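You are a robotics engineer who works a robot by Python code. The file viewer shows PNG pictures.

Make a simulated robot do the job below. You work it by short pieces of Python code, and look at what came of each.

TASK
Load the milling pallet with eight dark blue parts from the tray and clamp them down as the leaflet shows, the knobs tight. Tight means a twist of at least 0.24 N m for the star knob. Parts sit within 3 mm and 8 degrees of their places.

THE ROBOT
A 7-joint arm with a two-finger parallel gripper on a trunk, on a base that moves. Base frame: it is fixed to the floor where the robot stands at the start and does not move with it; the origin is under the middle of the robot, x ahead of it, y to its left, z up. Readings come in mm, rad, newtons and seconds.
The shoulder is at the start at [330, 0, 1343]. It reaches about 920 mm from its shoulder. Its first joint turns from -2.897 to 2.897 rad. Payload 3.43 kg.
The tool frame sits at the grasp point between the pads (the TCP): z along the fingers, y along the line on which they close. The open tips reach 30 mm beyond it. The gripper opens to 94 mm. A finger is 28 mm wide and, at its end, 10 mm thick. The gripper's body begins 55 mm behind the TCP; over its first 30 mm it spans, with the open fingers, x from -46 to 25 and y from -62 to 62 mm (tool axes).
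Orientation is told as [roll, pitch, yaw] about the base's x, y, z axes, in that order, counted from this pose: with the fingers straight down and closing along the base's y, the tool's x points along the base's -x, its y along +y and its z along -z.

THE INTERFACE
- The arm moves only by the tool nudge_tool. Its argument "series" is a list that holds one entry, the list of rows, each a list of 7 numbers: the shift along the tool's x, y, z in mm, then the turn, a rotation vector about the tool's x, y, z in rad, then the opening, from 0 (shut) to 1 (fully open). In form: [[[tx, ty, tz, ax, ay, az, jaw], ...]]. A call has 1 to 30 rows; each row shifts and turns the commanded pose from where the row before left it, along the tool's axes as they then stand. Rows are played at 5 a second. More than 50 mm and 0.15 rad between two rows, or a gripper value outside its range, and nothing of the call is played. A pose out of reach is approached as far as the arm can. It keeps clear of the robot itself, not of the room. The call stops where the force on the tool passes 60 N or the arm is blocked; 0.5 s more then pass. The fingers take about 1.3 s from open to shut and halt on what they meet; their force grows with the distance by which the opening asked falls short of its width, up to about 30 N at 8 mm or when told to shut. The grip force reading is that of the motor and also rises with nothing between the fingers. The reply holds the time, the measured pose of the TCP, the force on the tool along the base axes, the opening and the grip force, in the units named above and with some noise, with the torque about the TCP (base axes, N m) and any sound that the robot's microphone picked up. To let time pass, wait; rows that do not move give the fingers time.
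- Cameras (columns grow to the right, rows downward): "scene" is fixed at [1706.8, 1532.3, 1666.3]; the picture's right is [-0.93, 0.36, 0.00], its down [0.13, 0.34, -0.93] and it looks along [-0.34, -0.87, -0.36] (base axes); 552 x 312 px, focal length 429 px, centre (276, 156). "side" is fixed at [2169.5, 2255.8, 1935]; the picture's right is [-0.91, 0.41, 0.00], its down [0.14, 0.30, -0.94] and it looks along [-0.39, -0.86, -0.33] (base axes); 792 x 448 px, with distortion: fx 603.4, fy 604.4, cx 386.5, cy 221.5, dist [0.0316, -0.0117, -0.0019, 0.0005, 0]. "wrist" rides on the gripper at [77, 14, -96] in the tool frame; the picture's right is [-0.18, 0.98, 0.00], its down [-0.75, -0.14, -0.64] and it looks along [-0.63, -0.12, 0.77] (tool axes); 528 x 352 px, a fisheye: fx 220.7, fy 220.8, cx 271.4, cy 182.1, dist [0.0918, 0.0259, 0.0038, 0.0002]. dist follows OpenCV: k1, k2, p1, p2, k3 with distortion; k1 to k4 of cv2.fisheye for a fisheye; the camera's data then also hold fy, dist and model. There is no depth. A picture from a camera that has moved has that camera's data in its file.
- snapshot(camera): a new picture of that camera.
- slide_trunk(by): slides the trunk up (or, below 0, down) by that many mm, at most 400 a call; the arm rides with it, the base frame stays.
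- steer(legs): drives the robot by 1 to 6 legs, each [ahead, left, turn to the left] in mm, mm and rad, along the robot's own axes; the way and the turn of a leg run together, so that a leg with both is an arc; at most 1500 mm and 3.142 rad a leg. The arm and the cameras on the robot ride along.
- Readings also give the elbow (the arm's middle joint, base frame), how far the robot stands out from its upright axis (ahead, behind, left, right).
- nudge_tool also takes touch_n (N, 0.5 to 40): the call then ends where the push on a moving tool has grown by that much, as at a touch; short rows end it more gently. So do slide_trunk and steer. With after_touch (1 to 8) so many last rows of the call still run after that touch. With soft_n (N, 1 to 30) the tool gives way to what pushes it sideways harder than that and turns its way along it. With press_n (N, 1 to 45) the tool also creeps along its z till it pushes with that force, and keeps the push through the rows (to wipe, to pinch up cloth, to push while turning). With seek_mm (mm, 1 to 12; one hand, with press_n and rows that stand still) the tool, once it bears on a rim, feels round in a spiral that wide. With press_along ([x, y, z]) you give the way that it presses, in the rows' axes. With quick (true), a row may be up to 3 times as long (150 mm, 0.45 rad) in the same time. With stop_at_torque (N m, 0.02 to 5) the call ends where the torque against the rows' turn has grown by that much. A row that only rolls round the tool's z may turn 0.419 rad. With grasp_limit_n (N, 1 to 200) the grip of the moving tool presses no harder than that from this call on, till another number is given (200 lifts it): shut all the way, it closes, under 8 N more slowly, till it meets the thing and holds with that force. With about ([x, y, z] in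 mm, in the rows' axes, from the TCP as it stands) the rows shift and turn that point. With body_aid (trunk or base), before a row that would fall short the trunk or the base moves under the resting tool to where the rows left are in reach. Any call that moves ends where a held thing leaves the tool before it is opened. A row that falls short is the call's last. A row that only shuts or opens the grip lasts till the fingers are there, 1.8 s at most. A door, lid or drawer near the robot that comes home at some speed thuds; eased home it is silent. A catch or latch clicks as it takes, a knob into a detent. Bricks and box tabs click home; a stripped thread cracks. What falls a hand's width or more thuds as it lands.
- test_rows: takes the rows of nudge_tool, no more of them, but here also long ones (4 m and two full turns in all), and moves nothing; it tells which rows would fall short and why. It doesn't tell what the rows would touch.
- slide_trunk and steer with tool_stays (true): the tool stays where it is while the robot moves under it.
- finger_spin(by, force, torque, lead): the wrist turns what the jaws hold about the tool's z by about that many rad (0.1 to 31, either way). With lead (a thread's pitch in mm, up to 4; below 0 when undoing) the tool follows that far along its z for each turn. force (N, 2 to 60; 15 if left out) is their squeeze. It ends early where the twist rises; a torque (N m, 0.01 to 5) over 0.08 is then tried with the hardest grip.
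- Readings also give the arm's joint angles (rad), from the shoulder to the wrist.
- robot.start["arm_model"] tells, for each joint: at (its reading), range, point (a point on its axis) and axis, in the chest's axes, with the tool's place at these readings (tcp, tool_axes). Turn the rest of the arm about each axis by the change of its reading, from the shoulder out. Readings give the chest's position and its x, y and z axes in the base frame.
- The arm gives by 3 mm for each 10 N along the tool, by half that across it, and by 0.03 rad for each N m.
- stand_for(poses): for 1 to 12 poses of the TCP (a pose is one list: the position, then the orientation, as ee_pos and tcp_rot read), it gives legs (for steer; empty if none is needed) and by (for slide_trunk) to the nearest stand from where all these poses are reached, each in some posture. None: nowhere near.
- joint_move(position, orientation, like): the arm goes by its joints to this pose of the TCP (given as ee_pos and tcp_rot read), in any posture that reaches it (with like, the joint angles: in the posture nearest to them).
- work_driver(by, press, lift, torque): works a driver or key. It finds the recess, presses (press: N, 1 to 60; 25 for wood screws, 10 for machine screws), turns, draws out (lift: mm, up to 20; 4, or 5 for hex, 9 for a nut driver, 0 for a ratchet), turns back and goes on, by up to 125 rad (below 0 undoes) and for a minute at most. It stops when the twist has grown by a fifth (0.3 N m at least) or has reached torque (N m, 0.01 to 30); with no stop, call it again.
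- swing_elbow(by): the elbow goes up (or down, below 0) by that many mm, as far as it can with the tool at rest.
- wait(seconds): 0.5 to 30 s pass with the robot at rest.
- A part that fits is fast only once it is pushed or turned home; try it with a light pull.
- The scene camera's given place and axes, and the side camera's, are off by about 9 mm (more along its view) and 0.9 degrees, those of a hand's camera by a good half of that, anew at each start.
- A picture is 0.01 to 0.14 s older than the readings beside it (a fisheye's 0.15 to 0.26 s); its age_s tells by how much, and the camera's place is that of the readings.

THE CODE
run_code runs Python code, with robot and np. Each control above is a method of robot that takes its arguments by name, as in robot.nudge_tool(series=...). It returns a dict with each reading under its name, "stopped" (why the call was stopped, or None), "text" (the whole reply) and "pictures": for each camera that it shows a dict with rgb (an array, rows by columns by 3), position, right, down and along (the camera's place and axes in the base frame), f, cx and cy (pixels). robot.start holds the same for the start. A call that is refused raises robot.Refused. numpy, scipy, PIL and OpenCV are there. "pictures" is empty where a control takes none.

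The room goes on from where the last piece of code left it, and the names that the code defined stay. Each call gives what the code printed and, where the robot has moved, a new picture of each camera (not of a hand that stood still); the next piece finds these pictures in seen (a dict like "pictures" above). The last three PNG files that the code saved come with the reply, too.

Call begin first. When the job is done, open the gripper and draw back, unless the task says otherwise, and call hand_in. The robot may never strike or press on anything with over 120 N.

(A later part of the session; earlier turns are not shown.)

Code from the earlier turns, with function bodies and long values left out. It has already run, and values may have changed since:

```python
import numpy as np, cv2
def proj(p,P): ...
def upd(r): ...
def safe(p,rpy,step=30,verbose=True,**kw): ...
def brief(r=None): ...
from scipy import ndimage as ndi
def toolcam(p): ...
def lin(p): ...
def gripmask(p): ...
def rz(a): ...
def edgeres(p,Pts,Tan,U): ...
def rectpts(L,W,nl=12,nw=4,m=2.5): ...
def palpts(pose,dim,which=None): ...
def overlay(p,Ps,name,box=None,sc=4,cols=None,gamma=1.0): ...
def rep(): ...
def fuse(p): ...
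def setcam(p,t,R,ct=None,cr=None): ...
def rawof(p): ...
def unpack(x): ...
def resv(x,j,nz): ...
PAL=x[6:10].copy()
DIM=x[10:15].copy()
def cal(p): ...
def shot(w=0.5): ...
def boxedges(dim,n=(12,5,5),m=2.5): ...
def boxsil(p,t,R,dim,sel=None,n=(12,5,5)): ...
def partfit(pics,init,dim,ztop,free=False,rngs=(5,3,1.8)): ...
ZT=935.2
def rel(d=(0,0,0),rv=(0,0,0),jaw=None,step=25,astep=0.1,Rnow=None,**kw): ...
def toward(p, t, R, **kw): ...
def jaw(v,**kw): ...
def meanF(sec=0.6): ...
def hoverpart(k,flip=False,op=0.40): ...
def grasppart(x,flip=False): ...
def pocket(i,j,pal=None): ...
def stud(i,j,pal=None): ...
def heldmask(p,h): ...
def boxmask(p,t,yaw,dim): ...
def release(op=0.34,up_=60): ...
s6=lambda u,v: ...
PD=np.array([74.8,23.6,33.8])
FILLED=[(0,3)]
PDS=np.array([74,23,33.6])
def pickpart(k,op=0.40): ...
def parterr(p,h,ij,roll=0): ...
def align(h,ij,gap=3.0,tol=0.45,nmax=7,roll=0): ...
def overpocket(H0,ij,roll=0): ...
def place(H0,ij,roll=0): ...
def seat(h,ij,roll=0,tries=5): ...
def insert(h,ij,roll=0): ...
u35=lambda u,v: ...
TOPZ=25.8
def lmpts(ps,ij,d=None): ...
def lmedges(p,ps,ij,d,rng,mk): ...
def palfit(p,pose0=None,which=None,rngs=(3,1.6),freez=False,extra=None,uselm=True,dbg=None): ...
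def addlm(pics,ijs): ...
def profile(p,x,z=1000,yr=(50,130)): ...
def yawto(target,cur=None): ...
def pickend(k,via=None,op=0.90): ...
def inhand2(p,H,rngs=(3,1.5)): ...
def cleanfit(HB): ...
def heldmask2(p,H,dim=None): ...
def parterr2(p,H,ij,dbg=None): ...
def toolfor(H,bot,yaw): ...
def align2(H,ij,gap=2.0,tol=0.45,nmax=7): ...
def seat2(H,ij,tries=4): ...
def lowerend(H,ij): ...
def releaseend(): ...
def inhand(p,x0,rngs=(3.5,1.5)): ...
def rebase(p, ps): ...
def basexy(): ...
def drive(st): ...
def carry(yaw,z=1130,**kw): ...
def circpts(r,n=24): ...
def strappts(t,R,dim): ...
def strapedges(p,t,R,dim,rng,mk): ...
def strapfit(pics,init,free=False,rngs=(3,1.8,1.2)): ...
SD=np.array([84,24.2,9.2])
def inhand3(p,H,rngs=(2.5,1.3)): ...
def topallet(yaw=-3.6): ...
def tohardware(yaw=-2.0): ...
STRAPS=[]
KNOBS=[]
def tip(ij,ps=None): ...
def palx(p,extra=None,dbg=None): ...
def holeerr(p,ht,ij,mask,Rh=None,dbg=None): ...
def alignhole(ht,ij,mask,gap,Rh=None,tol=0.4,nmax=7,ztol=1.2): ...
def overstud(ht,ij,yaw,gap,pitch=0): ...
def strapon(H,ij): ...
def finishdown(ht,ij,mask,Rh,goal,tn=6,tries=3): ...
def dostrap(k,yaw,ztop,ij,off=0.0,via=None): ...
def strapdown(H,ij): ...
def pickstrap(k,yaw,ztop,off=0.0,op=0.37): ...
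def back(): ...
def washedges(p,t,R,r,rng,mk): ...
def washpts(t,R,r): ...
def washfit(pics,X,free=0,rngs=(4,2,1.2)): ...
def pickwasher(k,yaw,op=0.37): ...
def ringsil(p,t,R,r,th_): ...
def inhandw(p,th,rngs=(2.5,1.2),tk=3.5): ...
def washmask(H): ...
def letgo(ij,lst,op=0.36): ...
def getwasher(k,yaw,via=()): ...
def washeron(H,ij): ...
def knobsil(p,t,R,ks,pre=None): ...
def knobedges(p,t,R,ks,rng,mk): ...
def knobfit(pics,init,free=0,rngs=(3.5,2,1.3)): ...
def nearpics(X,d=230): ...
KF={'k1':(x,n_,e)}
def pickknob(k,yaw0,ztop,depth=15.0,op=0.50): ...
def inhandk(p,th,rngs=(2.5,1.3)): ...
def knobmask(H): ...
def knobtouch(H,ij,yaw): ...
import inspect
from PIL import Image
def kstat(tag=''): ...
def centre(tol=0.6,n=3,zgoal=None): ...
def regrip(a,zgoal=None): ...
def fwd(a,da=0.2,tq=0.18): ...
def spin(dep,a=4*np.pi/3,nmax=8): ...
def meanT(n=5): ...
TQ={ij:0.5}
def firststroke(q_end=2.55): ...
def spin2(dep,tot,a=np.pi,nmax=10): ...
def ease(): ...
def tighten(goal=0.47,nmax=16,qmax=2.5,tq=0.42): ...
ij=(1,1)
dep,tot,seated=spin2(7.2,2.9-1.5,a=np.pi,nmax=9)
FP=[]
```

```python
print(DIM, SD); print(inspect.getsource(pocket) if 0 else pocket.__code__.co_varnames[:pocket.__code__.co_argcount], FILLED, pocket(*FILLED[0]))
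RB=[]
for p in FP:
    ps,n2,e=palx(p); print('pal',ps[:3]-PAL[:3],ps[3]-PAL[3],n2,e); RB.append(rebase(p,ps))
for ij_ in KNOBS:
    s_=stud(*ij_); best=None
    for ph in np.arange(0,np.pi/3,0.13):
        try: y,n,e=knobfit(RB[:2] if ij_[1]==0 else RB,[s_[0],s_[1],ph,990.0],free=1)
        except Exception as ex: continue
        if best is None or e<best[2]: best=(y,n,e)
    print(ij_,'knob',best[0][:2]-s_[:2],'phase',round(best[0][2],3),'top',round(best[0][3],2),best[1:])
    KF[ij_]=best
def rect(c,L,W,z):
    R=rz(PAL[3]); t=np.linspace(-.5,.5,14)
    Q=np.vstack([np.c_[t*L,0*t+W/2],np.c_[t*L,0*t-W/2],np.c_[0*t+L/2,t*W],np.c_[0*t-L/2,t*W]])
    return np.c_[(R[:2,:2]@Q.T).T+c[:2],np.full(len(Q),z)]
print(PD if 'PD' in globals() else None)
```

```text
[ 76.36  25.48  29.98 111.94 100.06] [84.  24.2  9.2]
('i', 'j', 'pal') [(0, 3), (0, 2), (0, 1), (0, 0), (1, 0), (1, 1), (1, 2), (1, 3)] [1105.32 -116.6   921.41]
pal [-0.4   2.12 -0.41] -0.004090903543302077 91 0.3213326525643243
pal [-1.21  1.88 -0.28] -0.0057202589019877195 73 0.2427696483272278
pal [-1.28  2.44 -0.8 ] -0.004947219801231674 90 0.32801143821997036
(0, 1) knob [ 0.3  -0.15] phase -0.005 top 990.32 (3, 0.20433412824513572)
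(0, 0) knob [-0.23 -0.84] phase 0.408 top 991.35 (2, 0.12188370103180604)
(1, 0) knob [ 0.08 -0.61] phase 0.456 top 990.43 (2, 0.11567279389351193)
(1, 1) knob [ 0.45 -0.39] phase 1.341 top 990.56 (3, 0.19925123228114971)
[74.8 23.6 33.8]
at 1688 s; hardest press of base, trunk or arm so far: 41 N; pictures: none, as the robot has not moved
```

```python
zt=pocket(0,0)[2]
print(zt)
# part top = strap underside; try known heights
ZP=globals().get('ZTOP',None); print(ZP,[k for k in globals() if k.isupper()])
for i,p in enumerate(RB):
    Ps=[np.vstack([rect(pocket(*q),PD[0],PD[1],952.2) for q in FILLED]),np.vstack([rect(stud(*q),SD[1],SD[0],961.4) for q in STRAPS])]
    uv=proj(p,np.vstack(Ps)); box=(int(max(0,uv[:,0].min()-15)),int(max(0,uv[:,1].min()-15)),int(min(528,uv[:,0].max()+15)),int(min(352,uv[:,1].max()+15)))
    overlay(p,Ps,f'o{i}.png',box,5,gamma=0.7)
```

```text
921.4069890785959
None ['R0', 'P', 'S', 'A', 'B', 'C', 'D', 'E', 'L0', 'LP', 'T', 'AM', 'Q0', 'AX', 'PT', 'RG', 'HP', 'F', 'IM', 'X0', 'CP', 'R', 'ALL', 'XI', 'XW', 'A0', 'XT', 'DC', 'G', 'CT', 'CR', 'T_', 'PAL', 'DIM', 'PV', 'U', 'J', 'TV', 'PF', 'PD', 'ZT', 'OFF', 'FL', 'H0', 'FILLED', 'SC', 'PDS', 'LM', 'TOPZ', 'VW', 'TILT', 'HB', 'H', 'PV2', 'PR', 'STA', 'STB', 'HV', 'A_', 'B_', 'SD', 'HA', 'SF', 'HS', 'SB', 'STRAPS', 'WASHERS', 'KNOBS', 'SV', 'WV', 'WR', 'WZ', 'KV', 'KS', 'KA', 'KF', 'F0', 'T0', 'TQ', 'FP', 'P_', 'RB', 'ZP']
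at 1688 s; hardest press of base, trunk or arm so far: 41 N; pictures: o0.png, o1.png, o2.png
```

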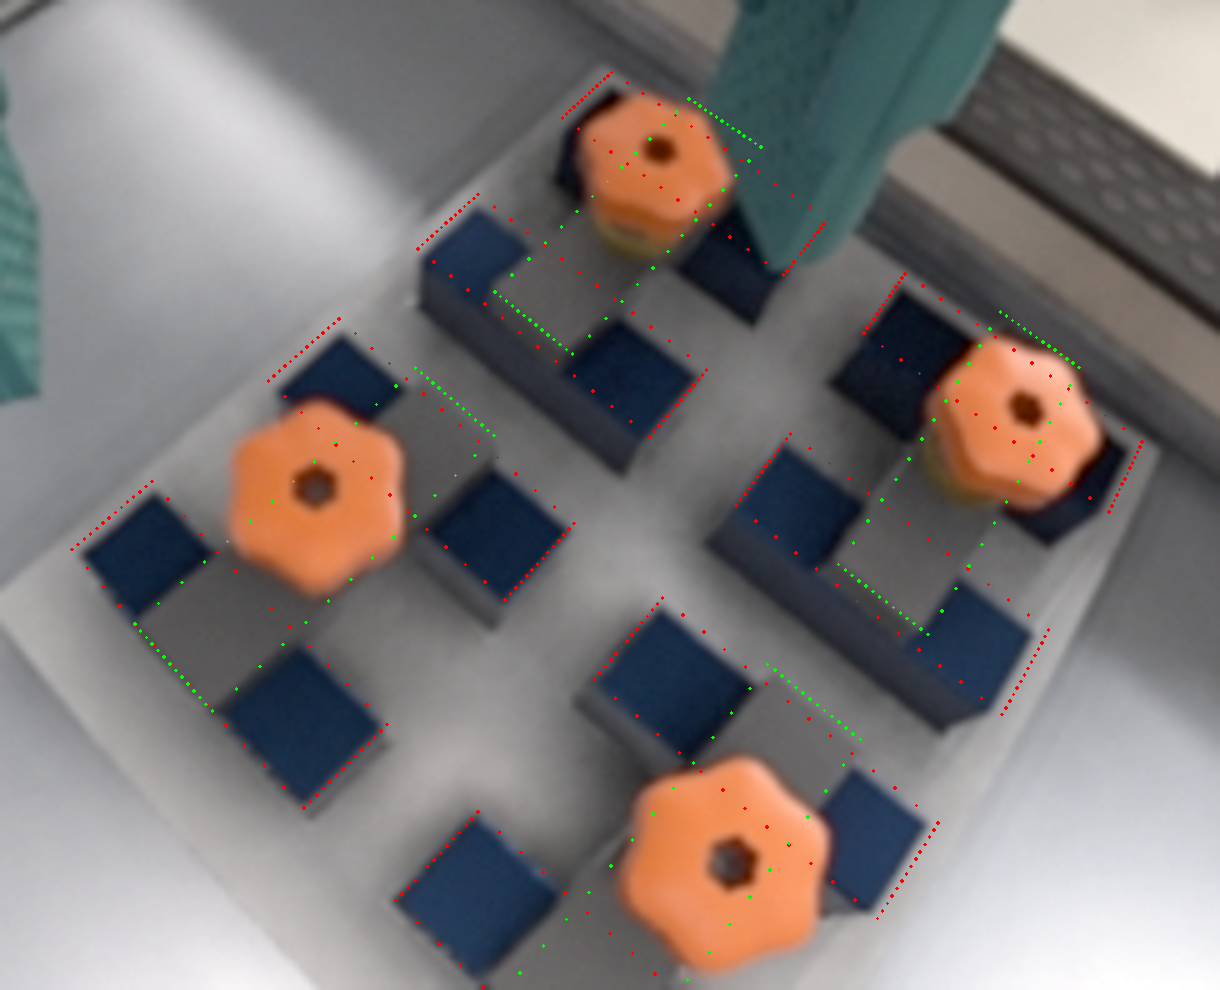

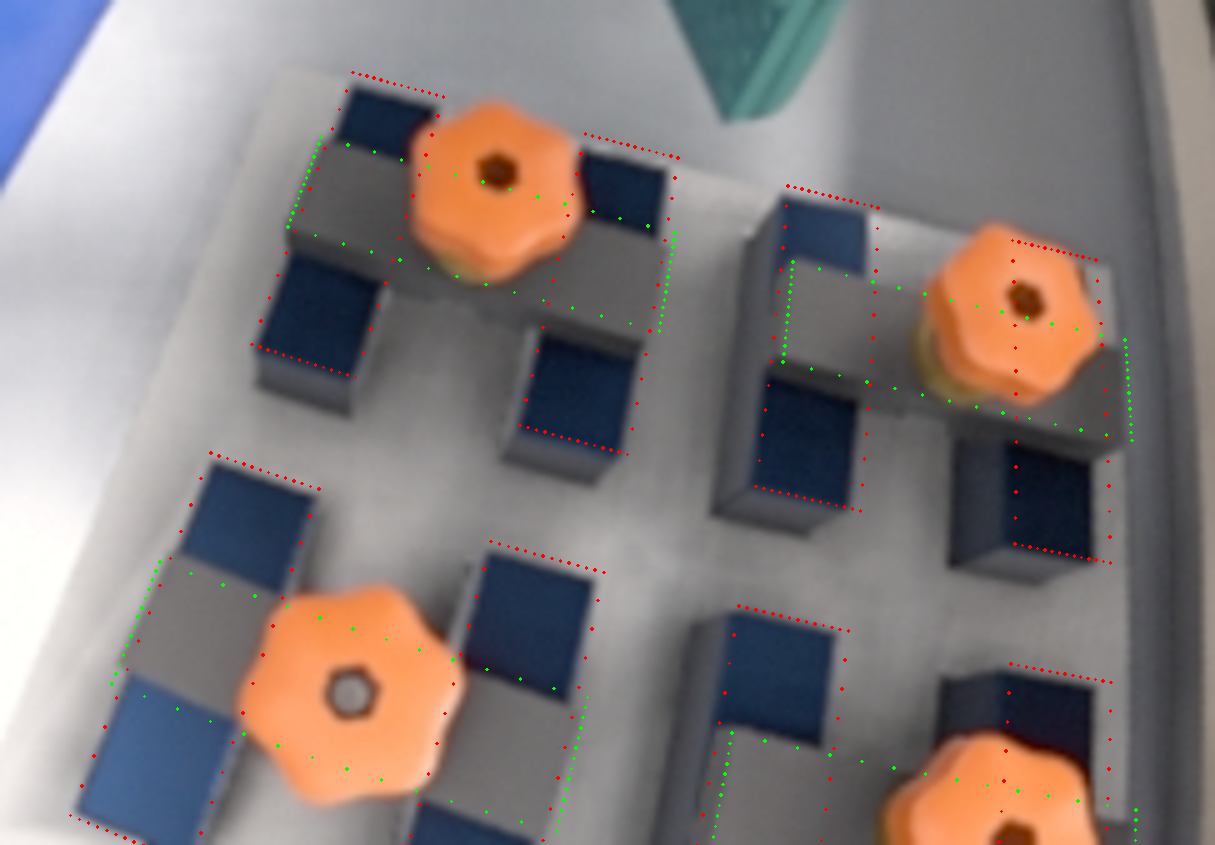

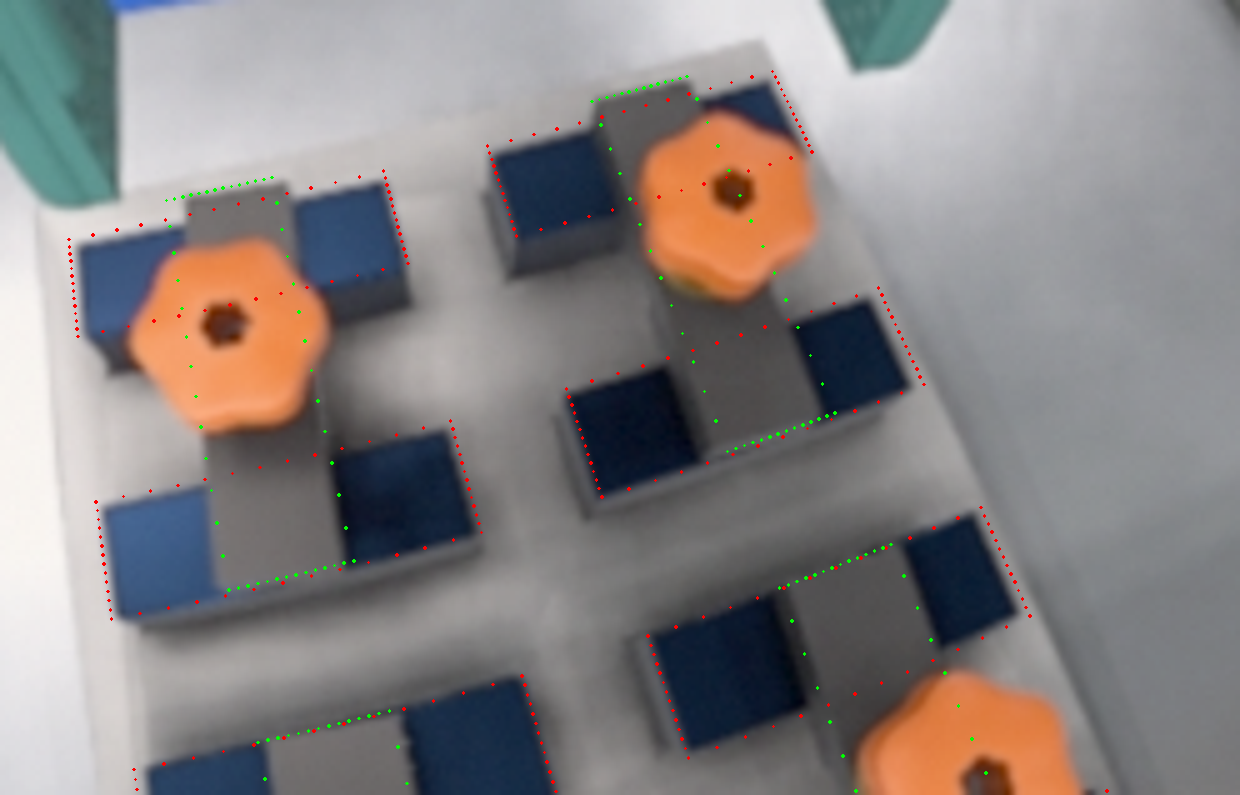

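```python
print(TOPZ,ZT,PDS)
_gm=gripmask
def gm2(p):
    m=_gm(p).copy()
    hsv=cv2.cvtColor(p['rgb'],cv2.COLOR_RGB2HSV)
    o=(hsv[...,1]>90)&(hsv[...,0]<35)&(hsv[...,2]>50)
    return m|ndi.binary_dilation(o,iterations=3)
print(_gm(RB[0]).mean(), _gm(RB[0])[340,260], _gm(RB[0])[20,260])
gripmask=gm2
try:
    for q in STRAPS:
        s_=stud(*q)
        for a0 in (0,-0.05):
            y,n,e=strapfit(RB,[s_[0],s_[1],PAL[3]+np.pi/2+a0,959.5],free=1)
            print(q,'d',y[:2]-s_[:2],'deg',round(np.degrees(y[2]-PAL[3]-np.pi/2),2),'top',round(y[3],2),n,e)
finally: gripmask=_gm
```

```text
25.8 935.2 [74.  23.  33.6]
0.4217297262396694 True False
Traceback (most recent call last):
  File "code115", line 14, in <module>
    y,n,e=strapfit(RB,[s_[0],s_[1],PAL[3]+np.pi/2+a0,959.5],free=1)
          ~~~~~~~~^^^^^^^^^^^^^^^^^^^^^^^^^^^^^^^^^^^^^^^^^^^^^^^^^
  File "code64", line 19, in strapfit
    s=least_squares(f,x[:nf],loss='cauchy',f_scale=0.5,x_scale='jac'); x[:nf]=s.x
  File "code64", line 18, in f
    return np.concatenate([edgeres(p,Pp[ok],Tt[ok],U[ok]) for p,U,ok in D])
           ~~~~~~~~~~~~~~^^^^^^^^^^^^^^^^^^^^^^^^^^^^^^^^^^^^^^^^^^^^^^^^^^
ValueError: need at least one array to concatenate
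at 1688 s; hardest press of base, trunk or arm so far: 41 N; pictures: none, as the robot has not moved
```

```python
def patch(p,c,z,hw=(45,58),s=6):
    R=rz(PAL[3])[:2,:2]
    u=np.arange(-hw[1],hw[1],1/s); v=np.arange(-hw[0],hw[0],1/s)
    Uu,Vv=np.meshgrid(u,v); XY=np.c_[-Vv.ravel(),-Uu.ravel()]@R.T+c[:2]
    uv=proj(p,np.c_[XY,np.full(len(XY),z)]).astype(np.float32)
    im=cv2.remap(p['rgb'],uv[:,0].reshape(Uu.shape),uv[:,1].reshape(Uu.shape),cv2.INTER_CUBIC)
    im=(255*(im/255.)**0.7).astype(np.uint8).copy()
    def pt(x,y): return (int(round((hw[1]-y)*s)),int(round((hw[0]-x)*s)))
    for a,col in ((0,(0,255,0)),(np.radians(-8),(255,0,0))):
        Q=np.array([[12.1,42],[12.1,-42],[-12.1,-42],[-12.1,42]])@rz(a)[:2,:2].T
        for i in range(4):
            for t in np.linspace(0,1,22 if i%2==0 else 7): cv2.circle(im,pt(*(Q[i]*(1-t)+Q[(i+1)%4]*t)),1,col,-1)
    return im
sel={(0,0):0,(1,0):2,(0,1):2,(1,1):2}
for z in (957.5,):
    rows=[np.hstack([patch(RB[k],stud(*q),z,s=4) for k in range(3)]) for q in [(0,0),(1,0),(0,1),(1,1)]]
    Image.fromarray(np.vstack(rows[:2])).save('s0.png'); Image.fromarray(np.vstack(rows[2:])).save('s1.png')
```

```text
at 1688 s; hardest press of base, trunk or arm so far: 41 N; pictures: s0.png, s1.png
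```

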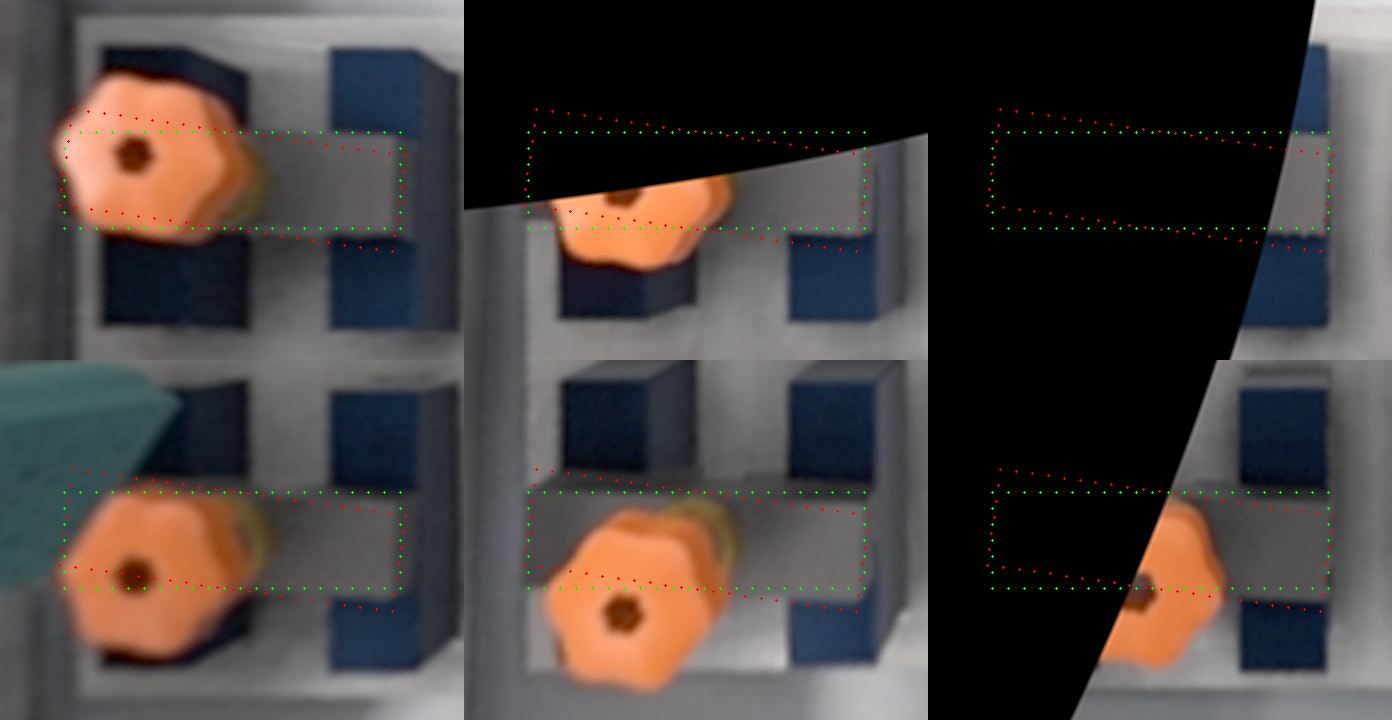

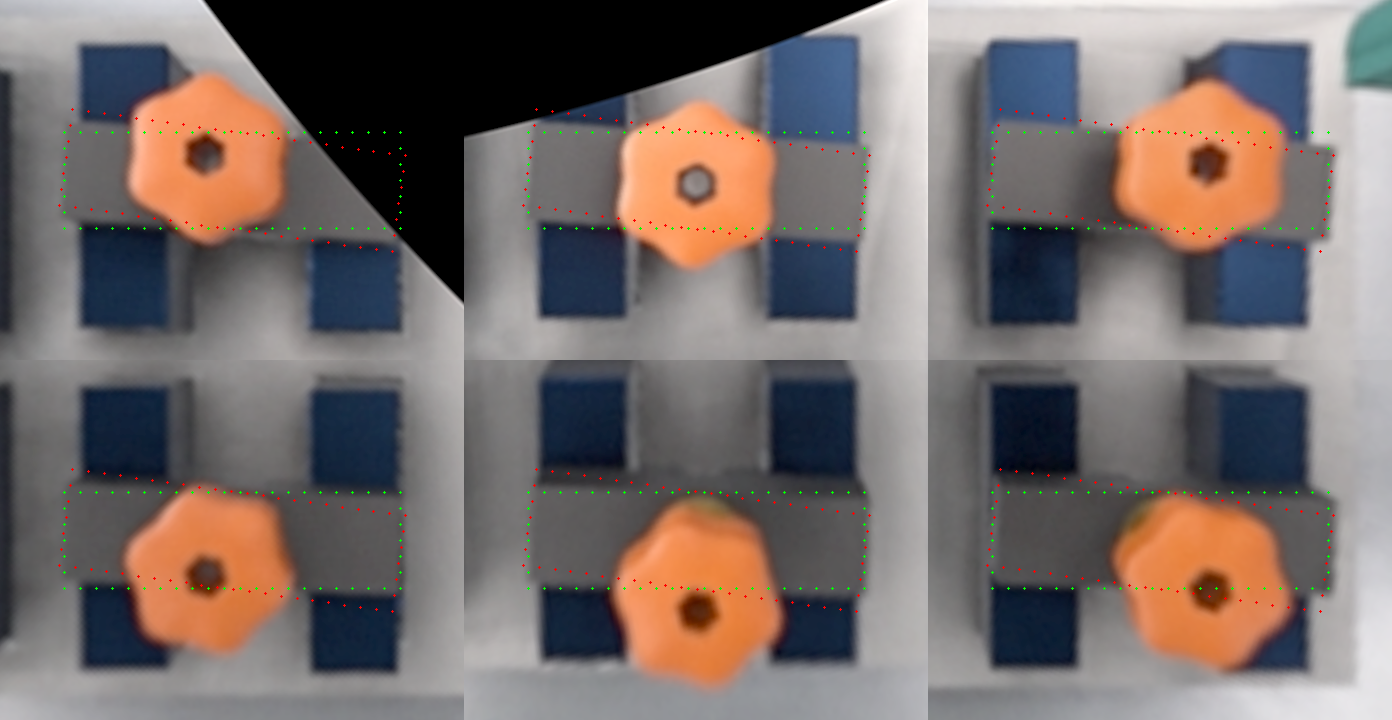

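```python
safe([1000,-130,1140],[0,0,-2.4],verbose=False,astep=0.13)
safe([860,-140,1180],[0,0,-3.6],verbose=False,astep=0.13)
r=upd(robot.wait(seconds=2)); brief()
p=shot(); Image.fromarray((255*(p['rgb']/255.)**0.8).astype(np.uint8)).resize((1320,880),Image.LANCZOS).save('w.png')
s=robot.snapshot(camera='side')['pictures']['side']['rgb']; s0=robot.start['pictures']['side']['rgb']
Image.fromarray(np.vstack([s0[170:280,220:540],s[170:280,220:540]])).resize((1280,880),Image.LANCZOS).save('cmp.png')
```

```text
t 1694.2 pos [858.9, -138.2, 1177.4] rot [-0.005, 0.002, 2.684] F [0.0, 0.2, -0.1] T [0.03, 0.01, 0.02] w 93.9 g 0.0 q [1.136, 1.929, -1.538, 2.18, -1.258, 1.389, 1.471] elb [709.7, -431.2, 1429.2]
   | mean force: [-0.08, 0.06, -0.1]
at 1695 s; hardest press of base, trunk or arm so far: 41 N; pictures: scene, wrist, side, w.png, cmp.png
```

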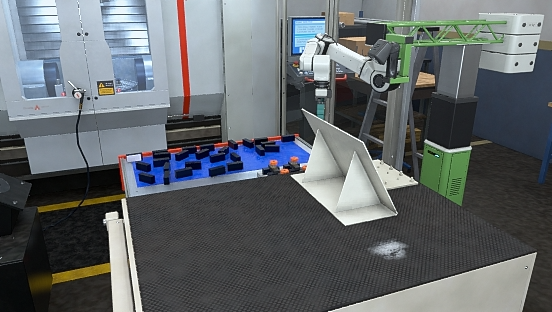

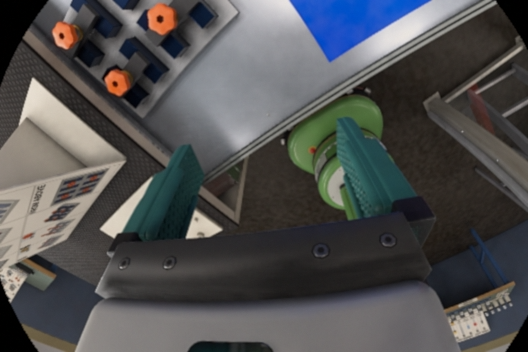

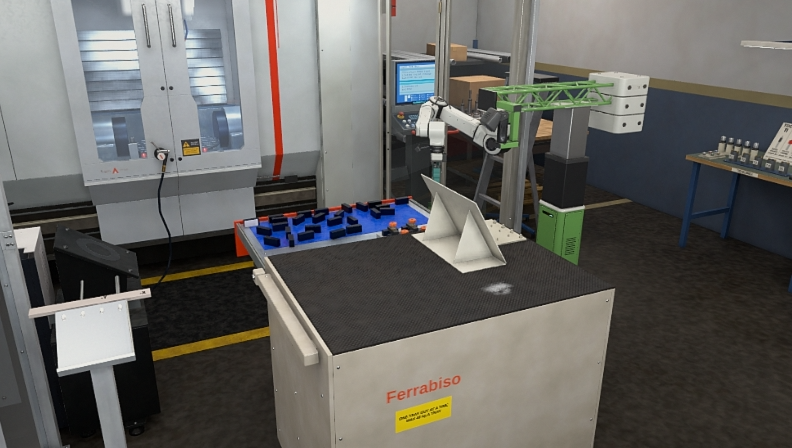

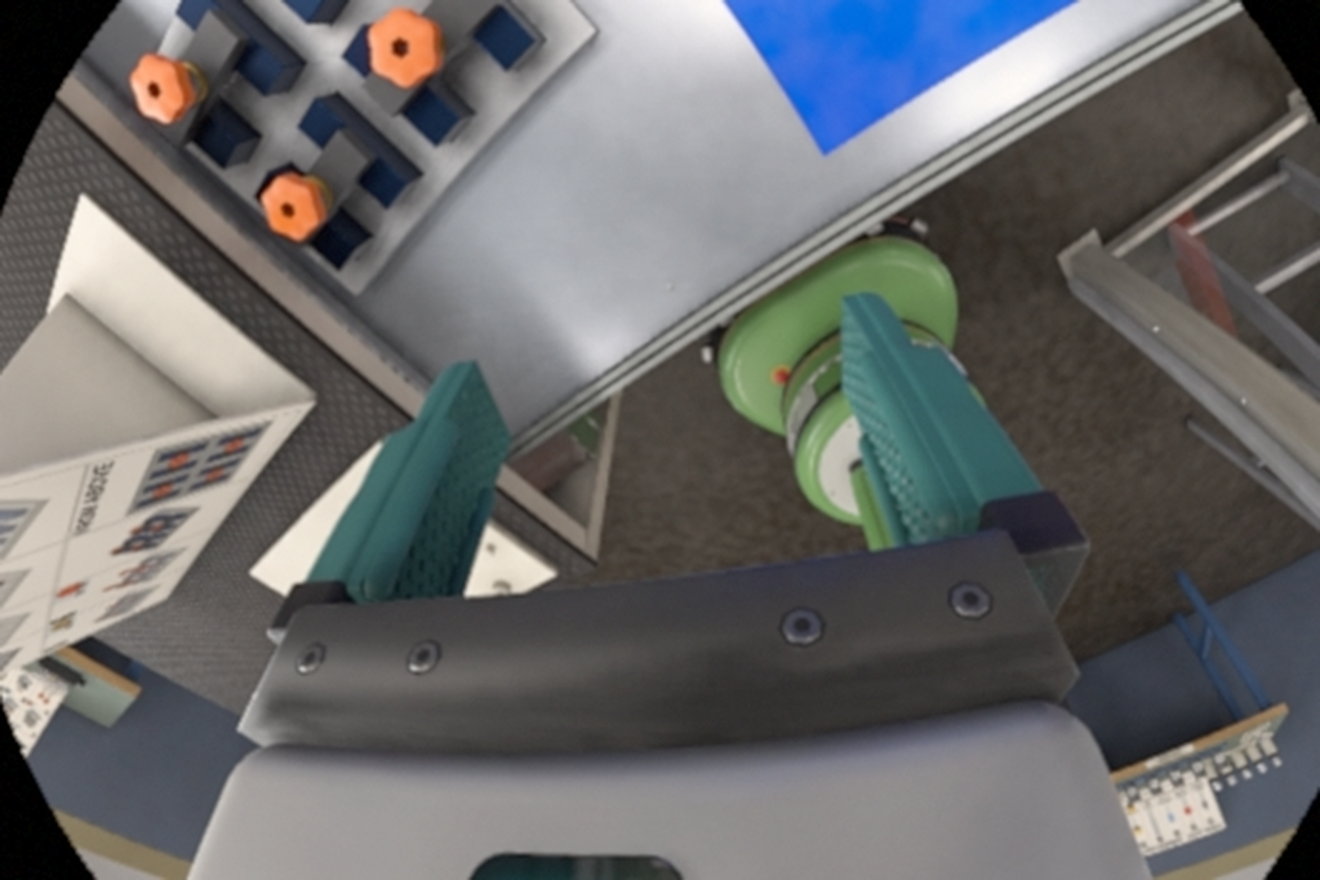

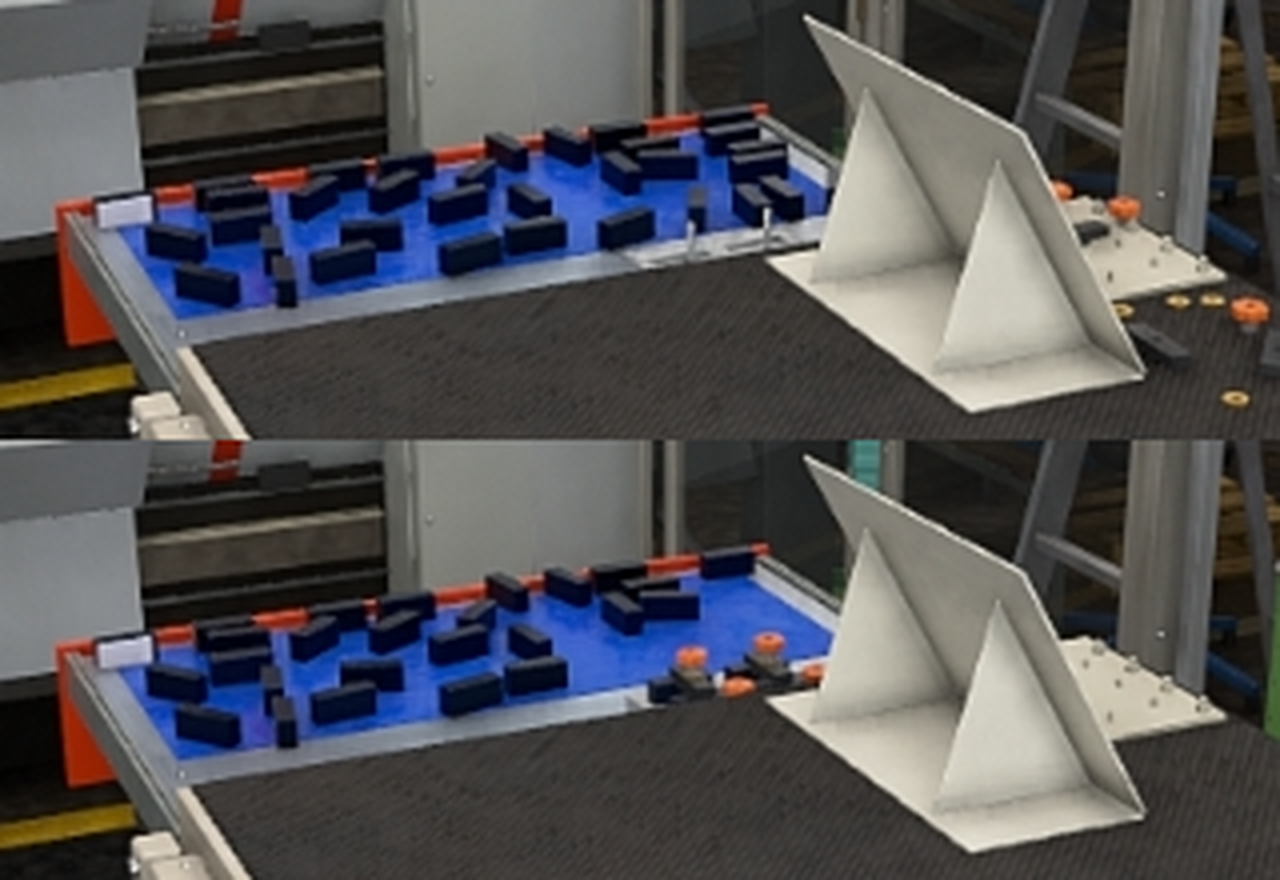

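Request:
hand_in()

```text
Handed in.
```

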